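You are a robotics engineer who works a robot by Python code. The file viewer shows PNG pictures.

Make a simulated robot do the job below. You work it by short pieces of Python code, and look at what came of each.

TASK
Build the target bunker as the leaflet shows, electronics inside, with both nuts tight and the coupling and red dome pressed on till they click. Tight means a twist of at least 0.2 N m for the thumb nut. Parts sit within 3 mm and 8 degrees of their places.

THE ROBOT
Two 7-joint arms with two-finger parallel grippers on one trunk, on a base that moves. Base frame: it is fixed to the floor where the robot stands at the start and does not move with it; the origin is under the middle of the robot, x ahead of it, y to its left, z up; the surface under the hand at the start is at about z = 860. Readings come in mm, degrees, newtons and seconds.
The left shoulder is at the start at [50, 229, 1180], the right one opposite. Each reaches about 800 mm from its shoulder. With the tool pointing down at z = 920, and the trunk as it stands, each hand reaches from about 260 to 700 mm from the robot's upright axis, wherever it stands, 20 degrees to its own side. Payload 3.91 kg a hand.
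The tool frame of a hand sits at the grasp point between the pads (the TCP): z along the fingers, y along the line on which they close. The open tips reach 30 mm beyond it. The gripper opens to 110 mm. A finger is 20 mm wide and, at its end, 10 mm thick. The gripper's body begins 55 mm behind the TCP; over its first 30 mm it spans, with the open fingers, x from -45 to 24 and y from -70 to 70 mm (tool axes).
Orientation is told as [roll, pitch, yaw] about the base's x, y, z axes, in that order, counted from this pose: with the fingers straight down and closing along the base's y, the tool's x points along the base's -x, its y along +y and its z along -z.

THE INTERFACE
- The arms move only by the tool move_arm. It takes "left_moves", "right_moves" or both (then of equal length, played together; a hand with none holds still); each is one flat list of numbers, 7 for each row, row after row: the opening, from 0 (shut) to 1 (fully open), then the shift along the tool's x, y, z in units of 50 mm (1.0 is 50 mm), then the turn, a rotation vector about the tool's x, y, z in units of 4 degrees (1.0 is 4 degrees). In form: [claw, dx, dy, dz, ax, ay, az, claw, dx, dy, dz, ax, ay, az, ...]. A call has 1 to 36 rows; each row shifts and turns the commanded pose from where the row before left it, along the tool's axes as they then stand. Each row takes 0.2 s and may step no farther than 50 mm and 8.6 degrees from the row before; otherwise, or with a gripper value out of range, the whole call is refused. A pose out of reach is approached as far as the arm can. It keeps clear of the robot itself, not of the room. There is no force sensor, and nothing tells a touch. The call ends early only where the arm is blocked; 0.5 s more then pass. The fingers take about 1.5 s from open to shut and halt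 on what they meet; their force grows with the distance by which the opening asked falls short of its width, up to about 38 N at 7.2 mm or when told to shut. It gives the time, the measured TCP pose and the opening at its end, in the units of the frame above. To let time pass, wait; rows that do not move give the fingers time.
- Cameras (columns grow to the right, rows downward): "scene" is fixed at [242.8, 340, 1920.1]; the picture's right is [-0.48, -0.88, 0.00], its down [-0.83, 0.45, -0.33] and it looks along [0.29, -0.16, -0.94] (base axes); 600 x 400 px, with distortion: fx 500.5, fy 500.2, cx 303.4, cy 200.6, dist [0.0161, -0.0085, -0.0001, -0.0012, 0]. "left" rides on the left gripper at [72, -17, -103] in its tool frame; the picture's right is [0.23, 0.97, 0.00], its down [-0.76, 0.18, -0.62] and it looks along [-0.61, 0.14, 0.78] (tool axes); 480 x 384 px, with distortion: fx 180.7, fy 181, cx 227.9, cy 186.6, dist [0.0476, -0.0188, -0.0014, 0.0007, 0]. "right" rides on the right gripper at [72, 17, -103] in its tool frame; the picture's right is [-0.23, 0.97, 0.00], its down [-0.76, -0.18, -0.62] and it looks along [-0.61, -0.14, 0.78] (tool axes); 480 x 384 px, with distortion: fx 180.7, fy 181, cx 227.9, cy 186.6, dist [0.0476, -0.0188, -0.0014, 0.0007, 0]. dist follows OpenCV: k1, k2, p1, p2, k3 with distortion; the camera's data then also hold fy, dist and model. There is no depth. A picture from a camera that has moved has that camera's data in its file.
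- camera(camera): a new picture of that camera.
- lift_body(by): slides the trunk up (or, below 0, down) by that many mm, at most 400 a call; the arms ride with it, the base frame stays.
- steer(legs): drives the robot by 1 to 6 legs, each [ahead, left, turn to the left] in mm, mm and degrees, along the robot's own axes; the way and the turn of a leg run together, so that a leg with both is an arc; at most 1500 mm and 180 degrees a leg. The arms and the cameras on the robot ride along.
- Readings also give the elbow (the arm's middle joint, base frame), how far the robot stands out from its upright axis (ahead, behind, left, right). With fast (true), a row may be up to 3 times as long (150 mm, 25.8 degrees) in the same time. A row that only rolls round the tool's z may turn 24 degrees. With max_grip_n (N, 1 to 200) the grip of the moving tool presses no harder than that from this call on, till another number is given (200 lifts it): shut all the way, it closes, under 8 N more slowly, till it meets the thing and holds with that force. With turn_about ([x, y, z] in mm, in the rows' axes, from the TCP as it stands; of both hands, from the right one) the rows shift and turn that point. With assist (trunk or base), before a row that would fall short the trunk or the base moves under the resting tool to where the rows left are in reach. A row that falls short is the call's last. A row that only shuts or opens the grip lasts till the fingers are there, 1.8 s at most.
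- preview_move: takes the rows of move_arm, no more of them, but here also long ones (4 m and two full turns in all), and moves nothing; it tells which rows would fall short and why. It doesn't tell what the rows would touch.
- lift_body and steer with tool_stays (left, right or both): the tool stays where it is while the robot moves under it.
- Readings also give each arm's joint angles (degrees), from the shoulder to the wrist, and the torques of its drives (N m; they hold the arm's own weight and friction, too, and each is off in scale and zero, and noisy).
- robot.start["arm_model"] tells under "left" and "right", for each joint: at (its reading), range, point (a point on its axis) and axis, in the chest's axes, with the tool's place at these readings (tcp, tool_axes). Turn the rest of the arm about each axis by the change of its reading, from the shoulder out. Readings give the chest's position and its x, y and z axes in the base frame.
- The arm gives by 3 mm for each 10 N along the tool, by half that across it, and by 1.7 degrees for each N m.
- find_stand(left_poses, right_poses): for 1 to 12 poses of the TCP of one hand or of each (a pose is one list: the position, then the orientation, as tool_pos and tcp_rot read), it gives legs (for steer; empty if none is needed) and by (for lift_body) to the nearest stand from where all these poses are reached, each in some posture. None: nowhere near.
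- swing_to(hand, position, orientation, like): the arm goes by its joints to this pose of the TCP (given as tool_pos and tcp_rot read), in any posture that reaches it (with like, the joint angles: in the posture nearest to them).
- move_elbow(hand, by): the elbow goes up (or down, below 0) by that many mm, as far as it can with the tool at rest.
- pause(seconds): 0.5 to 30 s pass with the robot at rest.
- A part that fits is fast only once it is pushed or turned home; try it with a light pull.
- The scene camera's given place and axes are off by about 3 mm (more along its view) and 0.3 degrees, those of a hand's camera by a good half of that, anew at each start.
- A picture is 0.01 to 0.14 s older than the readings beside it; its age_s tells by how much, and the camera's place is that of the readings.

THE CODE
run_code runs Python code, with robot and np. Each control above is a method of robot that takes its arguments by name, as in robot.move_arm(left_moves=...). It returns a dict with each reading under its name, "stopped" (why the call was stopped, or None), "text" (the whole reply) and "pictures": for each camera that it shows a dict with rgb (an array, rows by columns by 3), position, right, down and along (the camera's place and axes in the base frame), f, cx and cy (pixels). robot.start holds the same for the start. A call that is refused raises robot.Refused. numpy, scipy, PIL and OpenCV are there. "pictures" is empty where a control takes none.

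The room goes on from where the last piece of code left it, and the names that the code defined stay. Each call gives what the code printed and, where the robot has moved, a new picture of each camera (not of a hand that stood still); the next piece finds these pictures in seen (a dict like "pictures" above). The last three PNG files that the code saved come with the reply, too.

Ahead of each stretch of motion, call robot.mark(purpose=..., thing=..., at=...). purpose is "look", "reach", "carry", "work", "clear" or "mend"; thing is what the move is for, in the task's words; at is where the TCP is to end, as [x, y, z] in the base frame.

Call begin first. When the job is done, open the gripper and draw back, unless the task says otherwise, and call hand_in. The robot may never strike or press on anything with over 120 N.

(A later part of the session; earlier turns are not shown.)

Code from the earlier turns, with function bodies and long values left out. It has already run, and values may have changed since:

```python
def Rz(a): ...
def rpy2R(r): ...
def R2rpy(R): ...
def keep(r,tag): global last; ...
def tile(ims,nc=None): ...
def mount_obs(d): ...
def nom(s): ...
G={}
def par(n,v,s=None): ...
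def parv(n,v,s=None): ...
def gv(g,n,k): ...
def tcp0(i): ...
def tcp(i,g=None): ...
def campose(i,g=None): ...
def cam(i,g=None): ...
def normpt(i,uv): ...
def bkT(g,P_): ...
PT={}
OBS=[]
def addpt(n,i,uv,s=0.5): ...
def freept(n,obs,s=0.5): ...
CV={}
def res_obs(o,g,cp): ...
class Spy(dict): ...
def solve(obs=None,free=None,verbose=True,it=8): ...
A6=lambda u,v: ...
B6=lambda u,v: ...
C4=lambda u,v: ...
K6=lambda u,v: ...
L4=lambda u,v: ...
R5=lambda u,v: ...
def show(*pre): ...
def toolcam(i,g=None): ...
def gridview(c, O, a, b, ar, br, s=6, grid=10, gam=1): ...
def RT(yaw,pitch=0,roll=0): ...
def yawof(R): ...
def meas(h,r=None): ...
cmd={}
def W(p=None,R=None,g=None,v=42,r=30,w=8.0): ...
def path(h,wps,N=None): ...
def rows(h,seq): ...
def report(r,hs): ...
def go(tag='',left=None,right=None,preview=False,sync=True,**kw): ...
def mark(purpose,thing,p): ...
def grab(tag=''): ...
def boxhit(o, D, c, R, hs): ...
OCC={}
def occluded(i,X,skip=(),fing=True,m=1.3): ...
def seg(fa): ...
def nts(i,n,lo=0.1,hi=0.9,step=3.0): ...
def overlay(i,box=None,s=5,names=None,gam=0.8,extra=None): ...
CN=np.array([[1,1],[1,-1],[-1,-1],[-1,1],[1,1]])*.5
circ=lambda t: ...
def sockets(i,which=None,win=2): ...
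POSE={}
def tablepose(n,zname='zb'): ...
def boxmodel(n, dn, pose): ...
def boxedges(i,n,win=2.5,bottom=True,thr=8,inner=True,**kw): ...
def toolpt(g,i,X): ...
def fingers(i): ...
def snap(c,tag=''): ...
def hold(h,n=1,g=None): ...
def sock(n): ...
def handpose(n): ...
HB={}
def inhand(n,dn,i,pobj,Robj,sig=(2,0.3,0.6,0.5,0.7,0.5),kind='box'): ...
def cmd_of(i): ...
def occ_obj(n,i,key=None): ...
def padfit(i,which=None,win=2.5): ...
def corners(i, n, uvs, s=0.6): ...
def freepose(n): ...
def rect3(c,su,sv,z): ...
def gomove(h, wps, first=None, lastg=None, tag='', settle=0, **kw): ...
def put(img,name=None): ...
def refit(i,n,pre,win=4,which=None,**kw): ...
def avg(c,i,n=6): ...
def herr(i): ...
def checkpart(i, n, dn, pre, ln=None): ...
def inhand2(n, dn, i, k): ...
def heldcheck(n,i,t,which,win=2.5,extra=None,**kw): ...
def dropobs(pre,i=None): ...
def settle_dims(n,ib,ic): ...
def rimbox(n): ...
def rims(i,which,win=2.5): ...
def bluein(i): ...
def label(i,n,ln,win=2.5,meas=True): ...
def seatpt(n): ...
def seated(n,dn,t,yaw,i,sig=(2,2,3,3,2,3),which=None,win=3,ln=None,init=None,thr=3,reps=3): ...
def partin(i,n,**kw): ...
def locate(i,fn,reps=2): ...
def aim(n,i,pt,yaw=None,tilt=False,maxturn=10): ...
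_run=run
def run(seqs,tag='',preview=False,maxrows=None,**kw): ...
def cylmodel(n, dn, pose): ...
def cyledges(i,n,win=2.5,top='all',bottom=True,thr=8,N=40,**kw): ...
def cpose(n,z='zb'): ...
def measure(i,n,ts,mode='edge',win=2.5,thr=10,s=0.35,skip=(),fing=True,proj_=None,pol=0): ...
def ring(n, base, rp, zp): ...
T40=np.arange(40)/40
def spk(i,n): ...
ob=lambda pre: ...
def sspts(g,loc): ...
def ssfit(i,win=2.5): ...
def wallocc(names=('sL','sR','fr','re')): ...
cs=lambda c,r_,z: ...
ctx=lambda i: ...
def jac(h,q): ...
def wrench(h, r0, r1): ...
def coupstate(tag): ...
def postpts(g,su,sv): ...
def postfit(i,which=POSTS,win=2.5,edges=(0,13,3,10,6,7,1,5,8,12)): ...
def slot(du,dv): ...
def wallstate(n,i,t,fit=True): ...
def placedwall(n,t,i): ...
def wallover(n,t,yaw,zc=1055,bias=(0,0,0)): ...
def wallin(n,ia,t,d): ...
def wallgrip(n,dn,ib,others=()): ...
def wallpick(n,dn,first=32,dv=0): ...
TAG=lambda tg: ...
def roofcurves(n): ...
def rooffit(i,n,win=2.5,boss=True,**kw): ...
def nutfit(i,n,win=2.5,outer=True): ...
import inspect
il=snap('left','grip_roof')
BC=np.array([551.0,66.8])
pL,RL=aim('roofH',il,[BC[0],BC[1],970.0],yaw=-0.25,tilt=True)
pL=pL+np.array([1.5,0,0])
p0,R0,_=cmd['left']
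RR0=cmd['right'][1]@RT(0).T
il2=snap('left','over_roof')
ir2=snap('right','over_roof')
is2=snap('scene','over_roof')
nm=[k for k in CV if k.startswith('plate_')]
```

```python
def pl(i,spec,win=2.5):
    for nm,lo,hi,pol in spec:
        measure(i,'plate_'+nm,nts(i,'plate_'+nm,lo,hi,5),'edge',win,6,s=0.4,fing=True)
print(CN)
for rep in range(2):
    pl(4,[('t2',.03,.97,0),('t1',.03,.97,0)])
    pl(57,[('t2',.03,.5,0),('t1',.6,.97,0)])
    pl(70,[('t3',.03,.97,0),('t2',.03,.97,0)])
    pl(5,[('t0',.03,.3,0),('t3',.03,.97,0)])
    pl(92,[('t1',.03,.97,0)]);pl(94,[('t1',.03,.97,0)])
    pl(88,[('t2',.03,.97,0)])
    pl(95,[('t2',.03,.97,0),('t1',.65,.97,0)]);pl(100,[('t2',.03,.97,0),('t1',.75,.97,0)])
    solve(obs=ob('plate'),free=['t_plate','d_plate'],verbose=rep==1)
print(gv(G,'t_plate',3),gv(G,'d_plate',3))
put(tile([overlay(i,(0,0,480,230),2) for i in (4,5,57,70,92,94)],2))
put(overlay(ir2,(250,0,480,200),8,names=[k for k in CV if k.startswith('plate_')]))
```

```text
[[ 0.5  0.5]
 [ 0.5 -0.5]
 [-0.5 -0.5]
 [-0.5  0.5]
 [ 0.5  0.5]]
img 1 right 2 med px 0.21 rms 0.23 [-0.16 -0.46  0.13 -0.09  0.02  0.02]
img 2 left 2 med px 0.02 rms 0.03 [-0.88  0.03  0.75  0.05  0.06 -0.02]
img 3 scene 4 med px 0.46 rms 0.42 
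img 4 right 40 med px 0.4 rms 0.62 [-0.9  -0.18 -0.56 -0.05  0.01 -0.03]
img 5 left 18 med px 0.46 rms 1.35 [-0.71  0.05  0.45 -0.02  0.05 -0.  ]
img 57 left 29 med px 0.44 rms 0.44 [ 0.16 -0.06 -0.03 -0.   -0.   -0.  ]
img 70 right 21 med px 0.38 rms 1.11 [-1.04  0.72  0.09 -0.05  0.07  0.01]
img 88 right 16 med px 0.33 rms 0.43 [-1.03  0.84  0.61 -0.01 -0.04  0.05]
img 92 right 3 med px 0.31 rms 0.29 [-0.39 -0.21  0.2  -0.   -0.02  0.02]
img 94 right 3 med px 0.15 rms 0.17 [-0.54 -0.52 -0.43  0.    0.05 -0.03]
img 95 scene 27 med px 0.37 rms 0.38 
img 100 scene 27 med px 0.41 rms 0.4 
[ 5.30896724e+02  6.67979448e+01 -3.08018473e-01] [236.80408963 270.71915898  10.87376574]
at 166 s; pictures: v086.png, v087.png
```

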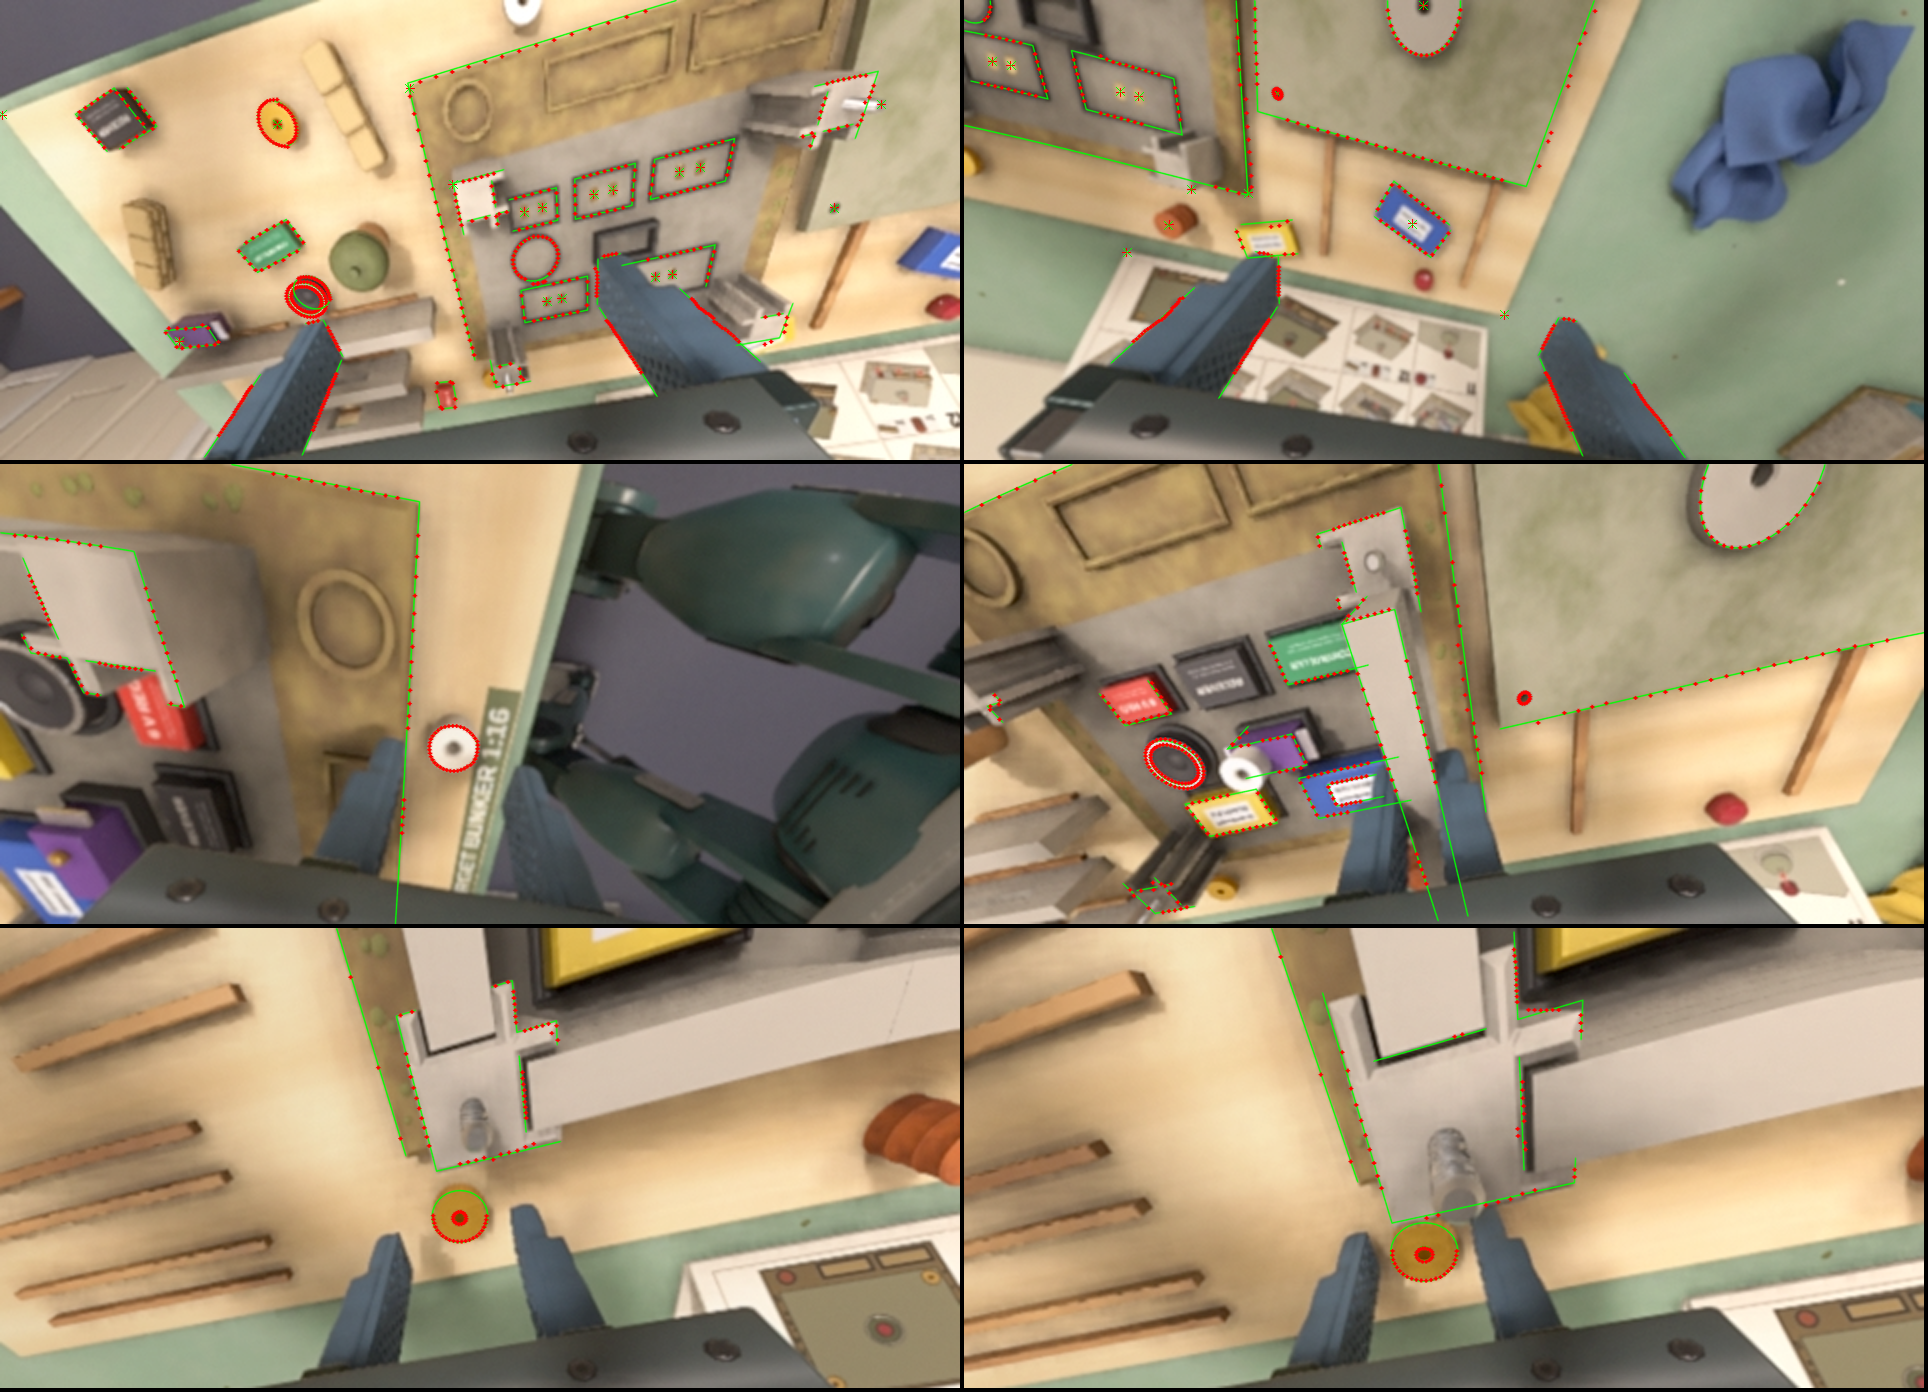

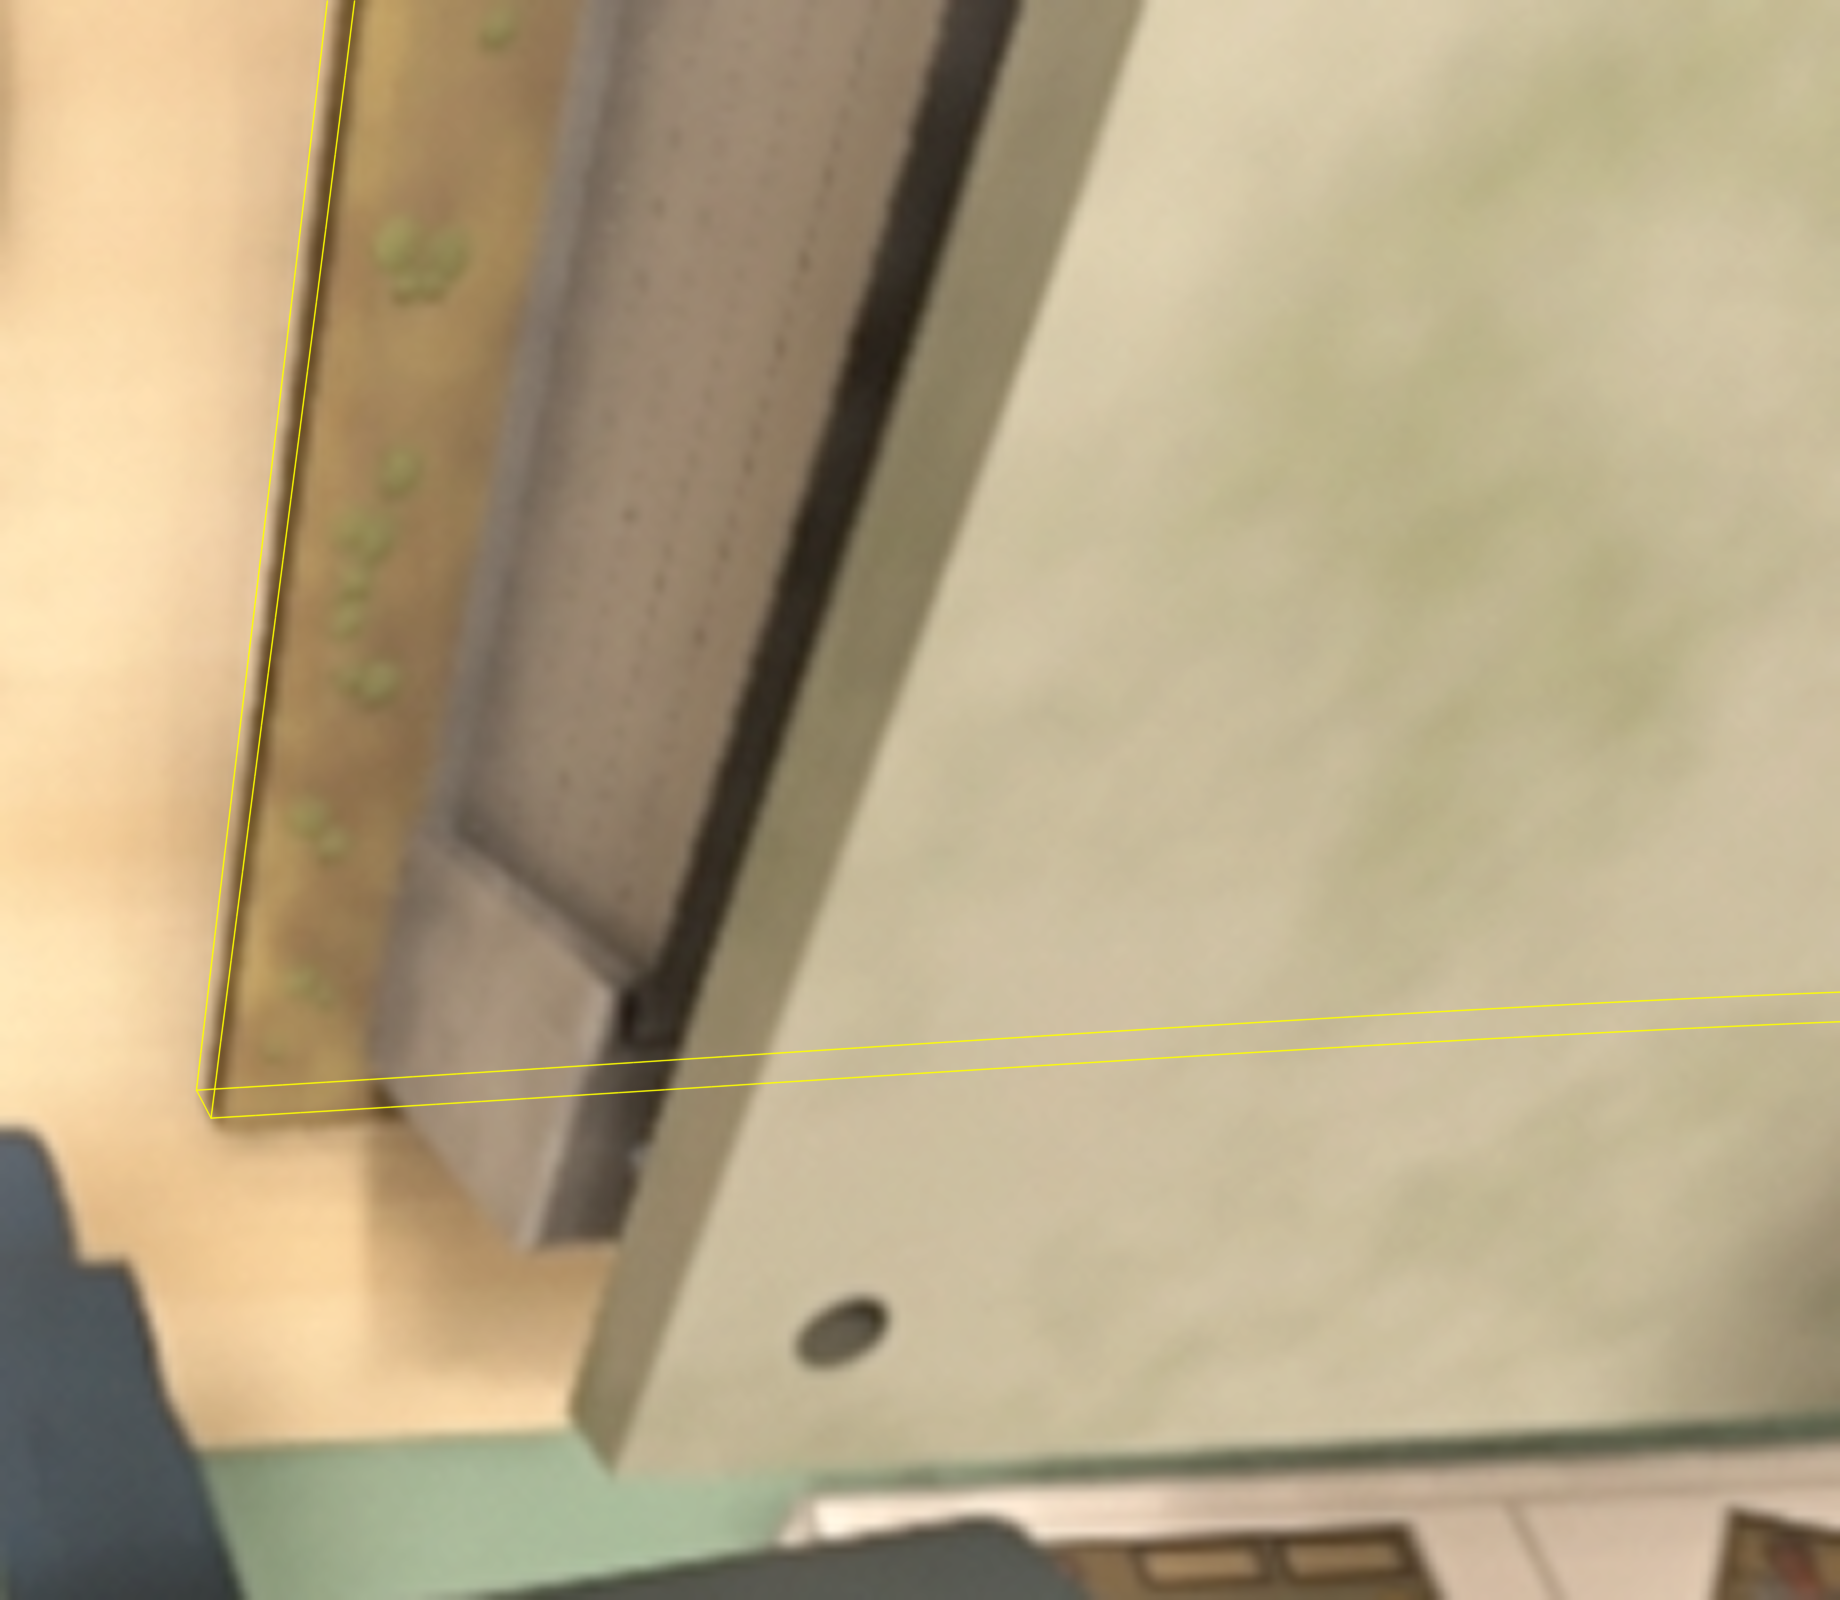

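```python
def P_(i,n,lo,hi,win,**kw): return measure(i,n,nts(i,n,lo,hi,4),'edge',win,5,**kw)
CV['PBRv']=seg(lambda g,i:(lambda X:np.array([X[0],[X[0][0],X[0][1],885.]]))(postpts(g,1,-1)))
print([ (k,CV[k](G,np.array([0,1.]),0).round(1).tolist()) for k in ('PBR_0','PBR_13')])
for k,v in zip(range(3),(-1.2,-1,0)): G[f'i{ir2}_{k}']=v
for k,v in zip(range(3),(1,0,0)): G[f'i{il2}_{k}']=v
def joint(win):
    i=ir2;sk=('postBR','sL_in','re_in','sR_in')
    P_(i,'PBR_13',.05,.25,win,skip=sk,s=0.3);P_(i,'PBR_0',.1,.8,win,skip=sk,s=0.8,pol=0)
    P_(i,'PBRv',.1,.7,win,skip=sk,s=0.4)
    P_(i,'plate_b1',.03,.7,win,s=0.5,skip=sk)
    for n,lo,hi in (('t1',.02,.9),('b1',.02,.9),('t0',.3,.98),('v1',.2,.8)): P_(i,'roofO_'+n,lo,hi,win,skip=sk,s=0.4)
    measure(i,'roofOhBR',np.arange(16)/16,'edge',win,8,pol=1,s=0.3)
    i=is2
    for n,lo,hi in (('t1',.2,.97),('b2',.03,.97),('t3',.1,.38),('t3',.85,.97),('t0',.02,.15)): P_(i,'roofO_'+n,lo,hi,min(win,1.5),s=0.4,skip=tuple(OCC))
    measure(i,'roofOhFL',np.arange(12)/12,'edge',1.5,8,pol=1,s=0.3,skip=tuple(OCC))
    rooffit(il2,'roofH')
    solve(obs=[o for o in OBS if o['i'] in(il2,ir2,is2)],free=['h_roof',f'i{il2}_',f'i{ir2}_'],verbose=win<2.2)
joint(3);joint(2)
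p,R=POSE['roofO'][0](G,0);print(p.round(2),R2rpy(R@np.diag([-1.,1,-1])).round(2), gv(G,'h_roof',6).round(2))
for h in('hFL','hBR'): print(h,CV['roofO'+h](G,T40,0).mean(0).round(2))
print(slot(-1,1),slot(1,-1))
put(overlay(ir2,(250,0,480,200),8,names=['PBR_0','PBR_13']))
```

```text
[('PBR_0', [[636.7, -49.7, 942.2], [636.8, -17.8, 942.2]]), ('PBR_13', [[604.8, -49.6, 942.2], [636.7, -49.7, 942.2]])]
img 98 left 102 med px 0.19 rms 0.41 [ 1.46 -0.23  0.62 -0.02 -0.02  0.04]
img 99 right 67 med px 0.35 rms 0.4 [-0.88 -0.77 -0.54 -0.02  0.04  0.01]
img 100 scene 84 med px 0.36 rms 0.63 
[551.93  66.88 968.56] [-0.09  0.18 -0.12] [ 0.74  0.13 43.65 -0.11  0.14 -0.15]
hFL [477.91 171.17 979.61]
hBR [626.02 -37.37 979.48]
[477.19807646 171.37058139 883.4       ] [624.82994597 -37.7397264  883.4       ]
at 166 s; pictures: v088.png
```

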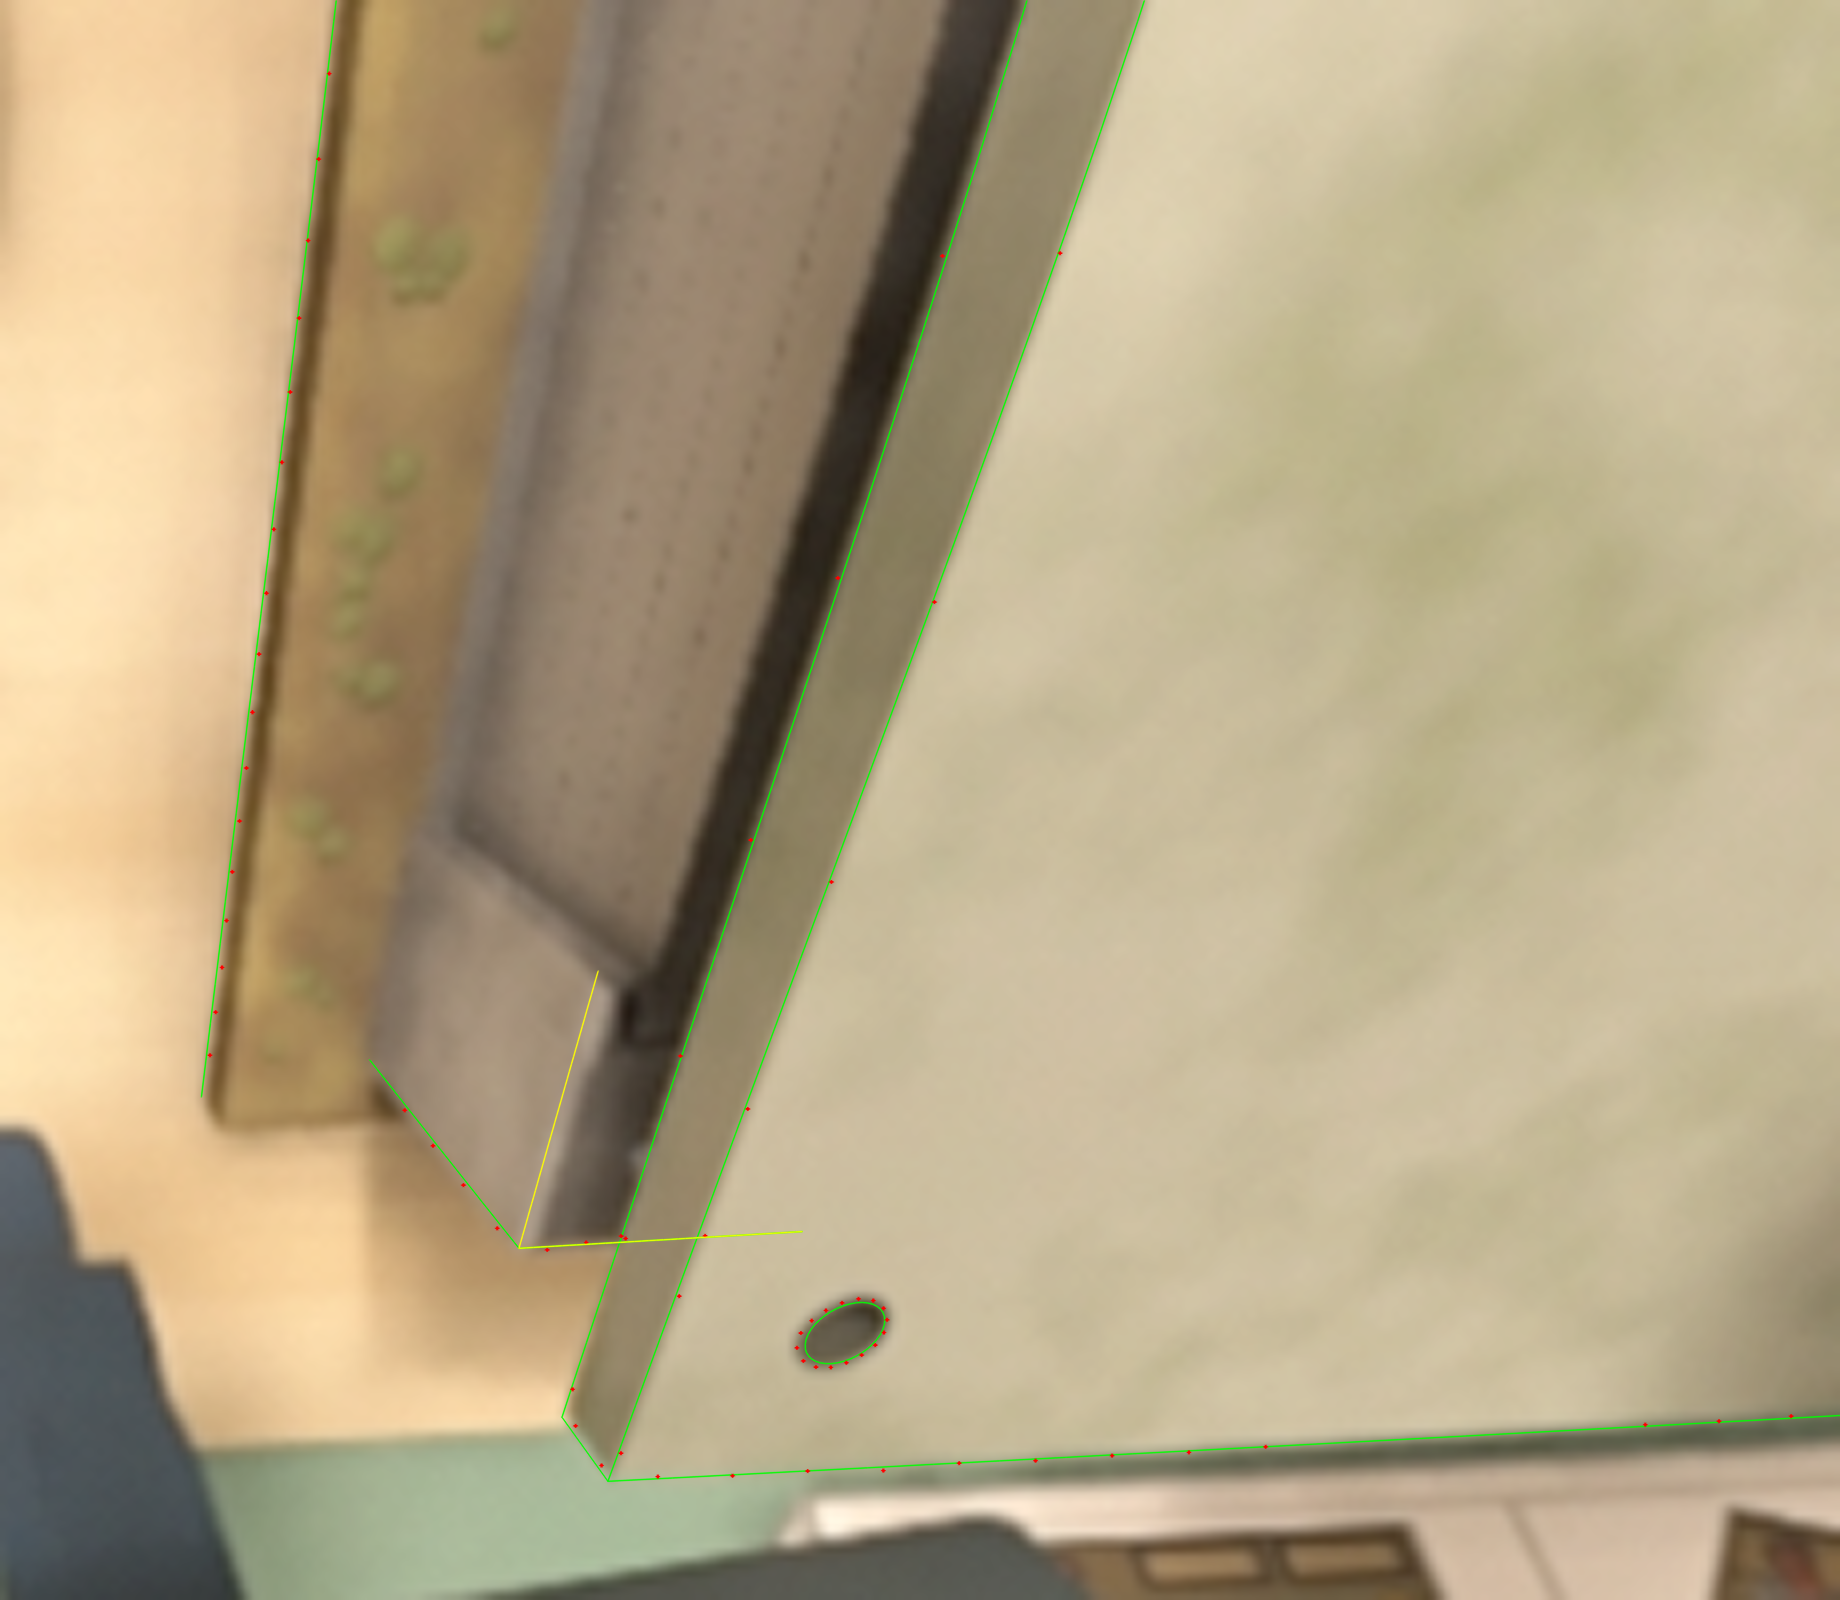

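```python
pc,Rc,_=cmd['left']
pN=pc+np.array([-0.9,-0.1,0]);RN=Rz(-0.12)@Rc
mark('carry','roof',pN+[0,0,-26.3])
r0=last
r=gomove('left',[W(pN+[0,0,-2],RN,v=4,r=1),W(pN+[0,0,-10],RN,v=5)],tag='mouth_roof')
print(wrench('left',r0,r))
il3=snap('left','mouth_roof');ir3=snap('right','mouth_roof')
hb=gv(G,'h_roof',6).copy()
parv('h_roof2',hb,[1.5,0.5,1.5,1,1.5,1.5]);HB['h_roof2']=HB['h_roof'];boxmodel('roofH2','d_roof',handpose('h_roof2'));roofcurves('roofH2')
for rep in range(2):
    rooffit(il3,'roofH2',3);solve(obs=ob('roofH2'),free=['h_roof2'],verbose=False)
print((gv(G,'h_roof2',6)-hb).round(2))
put(tile([overlay(il3,(0,0,480,260),2),overlay(ir3,(0,0,480,260),2)],2))
```

```text
left at [ 552.5   67.3 1001.9] [-0.2 -0.  -0.3] err [-0.3 -0.8  0.3] [ 0.02 -0.1   0.04] grip 51.6 
    q [97.9, 14.3, -97.9, 87.2, -81.9, 84.3, -108.4] tq [15.62, -0.35, 7.64, -0.56, -0.03, -0.02, 0.04]
t 167.1 stopped None chest z 1179.1
rows 4 pics []
[ 0.  -0.7 -1.3]
Traceback (most recent call last):
  File "code16", line 99, in boxedges
    pose,dn=POSE[n];p,R=pose(G,i);d=gv(G,dn,3);o=R.T@(campose(i)[0]-p)
                        ~~~~^^^^^
  File "code19", line 5, in f
    p,R=tcp(i,g);e=gv(g,n,6);return p+R@e[:3],R@rv(e[3:])@HB[n]
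        ~~~^^^^^
  File "code10", line 34, in tcp
    g=g or G;p,R=tcp0(i)
                 ~~~~^^^
  File "code10", line 28, in tcp0
    p,M=NOM[d['cam']];R1_=rpy2R(d['tr']);R2=Rc(d).T@M
                                            ~~^^^
TypeError: 'numpy.ndarray' object is not callable
at 167 s; pictures: scene, left
```

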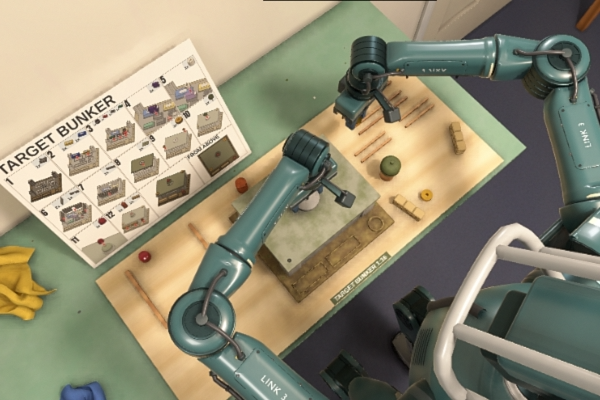

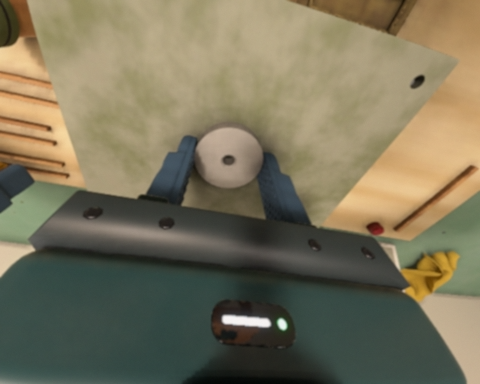

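```python
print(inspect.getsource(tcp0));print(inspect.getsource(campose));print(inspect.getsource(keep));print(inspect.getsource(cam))
import types,linecache
fs={k:v for k,v in globals().items() if isinstance(v,types.FunctionType)}
def gnames(co):
    import dis
    s={x.argval for x in dis.get_instructions(co) if x.opname=='LOAD_GLOBAL'}
    for c in co.co_consts:
        if isinstance(c,types.CodeType): s|=gnames(c)
    return s
used=set().union(*[gnames(f.__code__) for f in fs.values() if f.__code__.co_filename.startswith('code')])
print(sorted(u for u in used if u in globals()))
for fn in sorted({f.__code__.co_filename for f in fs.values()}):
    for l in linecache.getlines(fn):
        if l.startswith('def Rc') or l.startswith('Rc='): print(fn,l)
```

```text
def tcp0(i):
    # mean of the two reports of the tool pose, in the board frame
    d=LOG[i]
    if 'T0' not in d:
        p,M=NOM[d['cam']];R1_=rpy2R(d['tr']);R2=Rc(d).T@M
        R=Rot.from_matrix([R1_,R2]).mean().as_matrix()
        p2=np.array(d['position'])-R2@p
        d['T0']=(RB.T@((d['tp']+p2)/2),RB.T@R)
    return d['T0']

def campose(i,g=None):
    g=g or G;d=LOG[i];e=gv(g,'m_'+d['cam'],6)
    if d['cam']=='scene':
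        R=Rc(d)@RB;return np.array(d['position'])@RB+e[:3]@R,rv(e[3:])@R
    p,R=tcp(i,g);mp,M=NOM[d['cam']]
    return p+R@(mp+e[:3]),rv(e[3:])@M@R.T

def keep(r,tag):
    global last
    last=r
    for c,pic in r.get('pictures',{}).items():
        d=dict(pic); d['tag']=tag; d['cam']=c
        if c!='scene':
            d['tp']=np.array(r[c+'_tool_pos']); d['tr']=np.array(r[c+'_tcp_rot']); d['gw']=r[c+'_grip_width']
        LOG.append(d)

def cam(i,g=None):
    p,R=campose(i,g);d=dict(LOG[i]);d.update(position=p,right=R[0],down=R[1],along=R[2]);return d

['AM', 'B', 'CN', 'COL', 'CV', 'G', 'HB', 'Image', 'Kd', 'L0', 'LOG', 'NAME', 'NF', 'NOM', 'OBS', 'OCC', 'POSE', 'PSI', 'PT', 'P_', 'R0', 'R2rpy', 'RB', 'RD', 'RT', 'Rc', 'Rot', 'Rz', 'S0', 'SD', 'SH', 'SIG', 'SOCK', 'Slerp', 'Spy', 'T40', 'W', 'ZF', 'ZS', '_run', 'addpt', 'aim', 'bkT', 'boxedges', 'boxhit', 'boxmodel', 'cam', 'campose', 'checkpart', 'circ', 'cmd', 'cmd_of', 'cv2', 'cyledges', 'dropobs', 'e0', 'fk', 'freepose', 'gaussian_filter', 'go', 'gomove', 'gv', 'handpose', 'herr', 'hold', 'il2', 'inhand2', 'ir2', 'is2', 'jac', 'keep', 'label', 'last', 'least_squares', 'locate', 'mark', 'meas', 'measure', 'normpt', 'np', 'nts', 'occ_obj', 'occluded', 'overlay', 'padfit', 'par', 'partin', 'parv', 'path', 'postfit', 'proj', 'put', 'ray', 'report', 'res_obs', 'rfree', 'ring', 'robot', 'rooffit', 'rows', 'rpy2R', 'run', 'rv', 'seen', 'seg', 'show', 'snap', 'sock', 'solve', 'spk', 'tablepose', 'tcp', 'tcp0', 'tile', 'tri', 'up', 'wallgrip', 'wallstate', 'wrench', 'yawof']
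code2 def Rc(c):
at 167 s; pictures: none, as the robot has not moved
```

```python
for nme in ('R0','P_','e0','L0'):
    print(nme,[k for k,f in fs.items() if f.__code__.co_filename.startswith('code') and nme in gnames(f.__code__)])
L=linecache.getlines('code2');print(''.join(L)[:3000])
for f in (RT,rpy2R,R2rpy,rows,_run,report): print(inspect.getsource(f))
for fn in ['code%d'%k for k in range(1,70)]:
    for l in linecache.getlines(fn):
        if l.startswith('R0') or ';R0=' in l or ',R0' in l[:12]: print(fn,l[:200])
```

```text
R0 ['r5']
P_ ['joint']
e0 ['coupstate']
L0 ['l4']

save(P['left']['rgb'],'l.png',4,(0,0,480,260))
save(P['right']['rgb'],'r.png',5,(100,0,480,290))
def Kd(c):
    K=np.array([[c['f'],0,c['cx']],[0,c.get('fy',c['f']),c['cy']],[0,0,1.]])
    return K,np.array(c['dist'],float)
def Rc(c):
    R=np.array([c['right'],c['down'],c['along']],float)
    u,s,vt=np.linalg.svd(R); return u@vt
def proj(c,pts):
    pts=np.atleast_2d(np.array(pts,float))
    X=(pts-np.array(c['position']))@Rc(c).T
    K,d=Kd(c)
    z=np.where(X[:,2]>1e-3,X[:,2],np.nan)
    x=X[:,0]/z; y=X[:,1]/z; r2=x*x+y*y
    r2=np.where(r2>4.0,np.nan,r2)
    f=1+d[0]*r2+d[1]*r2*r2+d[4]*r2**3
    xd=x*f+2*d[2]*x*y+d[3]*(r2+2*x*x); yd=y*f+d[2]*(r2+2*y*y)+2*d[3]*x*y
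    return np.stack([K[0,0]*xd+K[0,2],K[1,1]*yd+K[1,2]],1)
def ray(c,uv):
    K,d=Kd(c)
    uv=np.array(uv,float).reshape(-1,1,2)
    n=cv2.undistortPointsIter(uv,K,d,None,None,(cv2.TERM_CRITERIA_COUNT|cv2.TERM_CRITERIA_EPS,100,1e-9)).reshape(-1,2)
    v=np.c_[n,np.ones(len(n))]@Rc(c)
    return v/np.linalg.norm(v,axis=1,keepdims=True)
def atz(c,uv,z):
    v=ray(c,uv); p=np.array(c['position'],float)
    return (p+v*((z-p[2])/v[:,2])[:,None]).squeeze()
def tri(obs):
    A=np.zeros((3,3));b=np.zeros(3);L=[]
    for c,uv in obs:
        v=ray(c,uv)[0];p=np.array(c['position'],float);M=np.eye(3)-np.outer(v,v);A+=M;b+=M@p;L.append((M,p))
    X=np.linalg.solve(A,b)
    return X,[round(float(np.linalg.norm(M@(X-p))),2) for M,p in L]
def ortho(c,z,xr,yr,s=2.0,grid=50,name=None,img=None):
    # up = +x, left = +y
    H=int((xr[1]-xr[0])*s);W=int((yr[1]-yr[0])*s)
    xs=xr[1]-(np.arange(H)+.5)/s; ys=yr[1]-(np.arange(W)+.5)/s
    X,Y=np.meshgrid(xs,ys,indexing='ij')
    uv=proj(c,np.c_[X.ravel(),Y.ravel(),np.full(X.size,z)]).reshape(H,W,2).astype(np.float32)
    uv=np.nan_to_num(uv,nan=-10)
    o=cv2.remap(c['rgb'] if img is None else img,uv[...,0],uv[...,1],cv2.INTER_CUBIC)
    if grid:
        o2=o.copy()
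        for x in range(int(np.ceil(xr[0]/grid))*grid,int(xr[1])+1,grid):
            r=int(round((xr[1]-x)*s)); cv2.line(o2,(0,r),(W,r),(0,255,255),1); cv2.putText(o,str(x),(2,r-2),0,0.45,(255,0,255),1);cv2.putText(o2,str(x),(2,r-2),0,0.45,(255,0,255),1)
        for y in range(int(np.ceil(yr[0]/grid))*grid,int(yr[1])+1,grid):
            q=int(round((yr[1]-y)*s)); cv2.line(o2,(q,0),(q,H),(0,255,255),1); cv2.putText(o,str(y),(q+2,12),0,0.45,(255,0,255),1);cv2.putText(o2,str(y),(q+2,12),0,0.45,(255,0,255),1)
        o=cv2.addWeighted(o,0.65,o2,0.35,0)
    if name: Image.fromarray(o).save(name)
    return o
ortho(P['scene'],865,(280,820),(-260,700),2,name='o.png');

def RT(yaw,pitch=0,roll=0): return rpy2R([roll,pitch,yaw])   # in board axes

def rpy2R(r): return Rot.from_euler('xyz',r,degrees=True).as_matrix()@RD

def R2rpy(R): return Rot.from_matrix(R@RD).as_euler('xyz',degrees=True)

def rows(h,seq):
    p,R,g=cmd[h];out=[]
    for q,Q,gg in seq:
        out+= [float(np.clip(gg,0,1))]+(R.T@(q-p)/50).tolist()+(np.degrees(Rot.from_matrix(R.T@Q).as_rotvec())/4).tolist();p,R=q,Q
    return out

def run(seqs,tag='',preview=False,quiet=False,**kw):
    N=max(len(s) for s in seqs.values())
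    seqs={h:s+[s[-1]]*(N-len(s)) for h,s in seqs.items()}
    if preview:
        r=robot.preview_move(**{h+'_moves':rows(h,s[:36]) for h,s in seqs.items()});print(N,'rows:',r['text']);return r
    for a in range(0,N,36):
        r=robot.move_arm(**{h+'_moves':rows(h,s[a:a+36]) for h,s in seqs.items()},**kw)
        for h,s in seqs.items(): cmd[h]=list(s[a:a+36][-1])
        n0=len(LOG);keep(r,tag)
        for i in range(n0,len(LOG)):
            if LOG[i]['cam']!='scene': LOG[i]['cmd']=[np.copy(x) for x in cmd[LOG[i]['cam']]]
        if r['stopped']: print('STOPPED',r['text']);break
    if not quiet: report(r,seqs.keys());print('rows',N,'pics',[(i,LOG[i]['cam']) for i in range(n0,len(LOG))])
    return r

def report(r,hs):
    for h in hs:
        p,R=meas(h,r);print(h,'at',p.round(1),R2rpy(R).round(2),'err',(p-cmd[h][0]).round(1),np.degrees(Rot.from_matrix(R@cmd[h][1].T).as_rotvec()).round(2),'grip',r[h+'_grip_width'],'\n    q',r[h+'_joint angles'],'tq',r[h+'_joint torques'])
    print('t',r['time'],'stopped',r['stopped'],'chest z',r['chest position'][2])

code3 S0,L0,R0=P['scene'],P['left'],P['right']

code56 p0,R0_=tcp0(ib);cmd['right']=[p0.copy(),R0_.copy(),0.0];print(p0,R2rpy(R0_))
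at 167 s; pictures: none, as the robot has not moved
```

```python
def Rc(c):
    R=np.array([c['right'],c['down'],c['along']],float)
    u,s,vt=np.linalg.svd(R); return u@vt
for rep in range(2):
    rooffit(il3,'roofH2',3);solve(obs=ob('roofH2'),free=['h_roof2'],verbose=False)
print((gv(G,'h_roof2',6)-hb).round(2))
is3=snap('scene','mouth_roof')
put(tile([overlay(il3,(390,50,470,120),10),overlay(ir3,(290,120,380,190),10)],2))
put(tile([overlay(i,(275,245,305,275),24) for i in (is2,is3)],2))
```

```text
[ 0.1  -0.01  0.02 -0.01  0.07  0.08]
at 167 s; pictures: v089.png, v090.png
```

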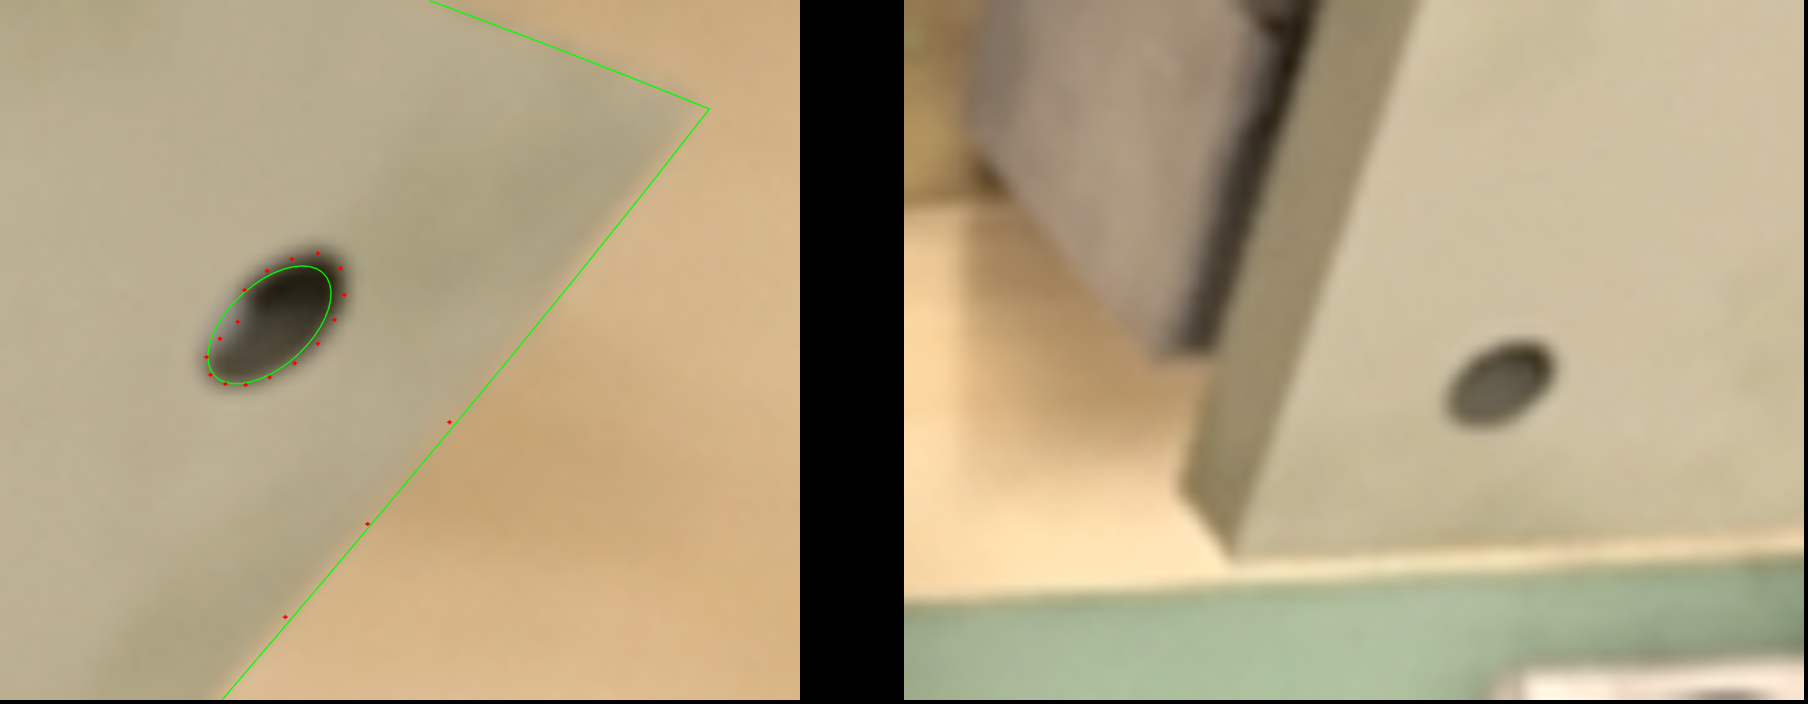

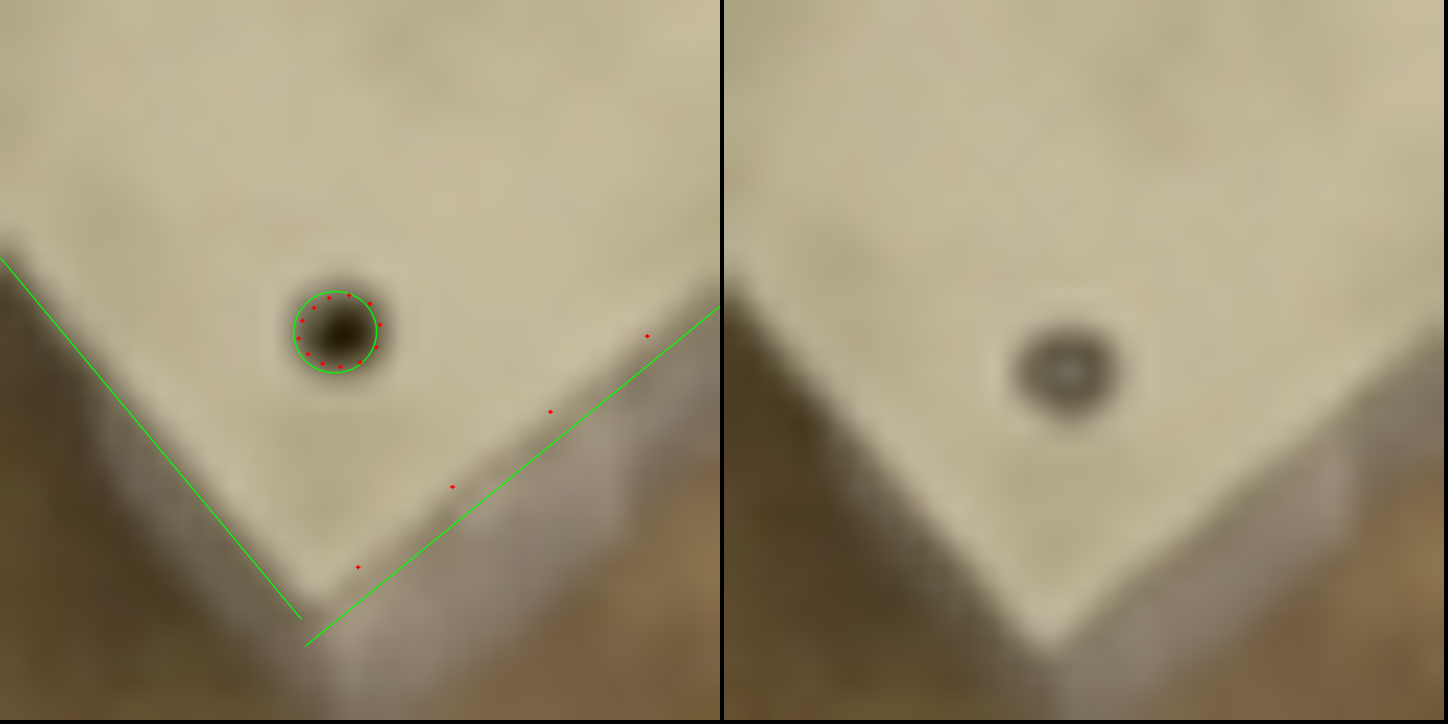

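```python
r0=last
r=gomove('left',[W(pN+[-0.3,0,-27.6],None,v=7)],tag='in_roof')
print(wrench('left',r0,r))
il4=snap('left','in_roof');ir4=snap('right','in_roof');is4=snap('scene','in_roof')
for rep in range(2):
    OBS[:]=[o for o in OBS if not o['n'].startswith('roofH2')]
    rooffit(il4,'roofH2',3);solve(obs=ob('roofH2'),free=['h_roof2'],verbose=False)
print((gv(G,'h_roof2',6)-hb).round(2));print(POSE['roofH2'][0](G,il4)[0])
put(tile([overlay(il4,(380,40,470,130),10),overlay(ir4,(280,90,370,180),10)],2))
```

```text
left at [551.1  66.9 987.1] [-0.1 -0.1 -0.3] err [-1.4 -1.3  3.1] [ 0.12 -0.2   0.04] grip 51.6 
    q [96.5, 14.2, -98.8, 87.3, -83.4, 83.1, -108.1] tq [11.63, -0.75, 5.61, 0.96, 0.57, -0.08, 0.08]
t 168.1 stopped None chest z 1179.3
rows 4 pics []
[-2.8 -0.7 -7.7]
[-0.02 -0.06  0.14 -0.05 -0.12 -0.15]
[550.34326946  66.60489584 943.65023176]
at 168 s; pictures: scene, left, v091.png
```

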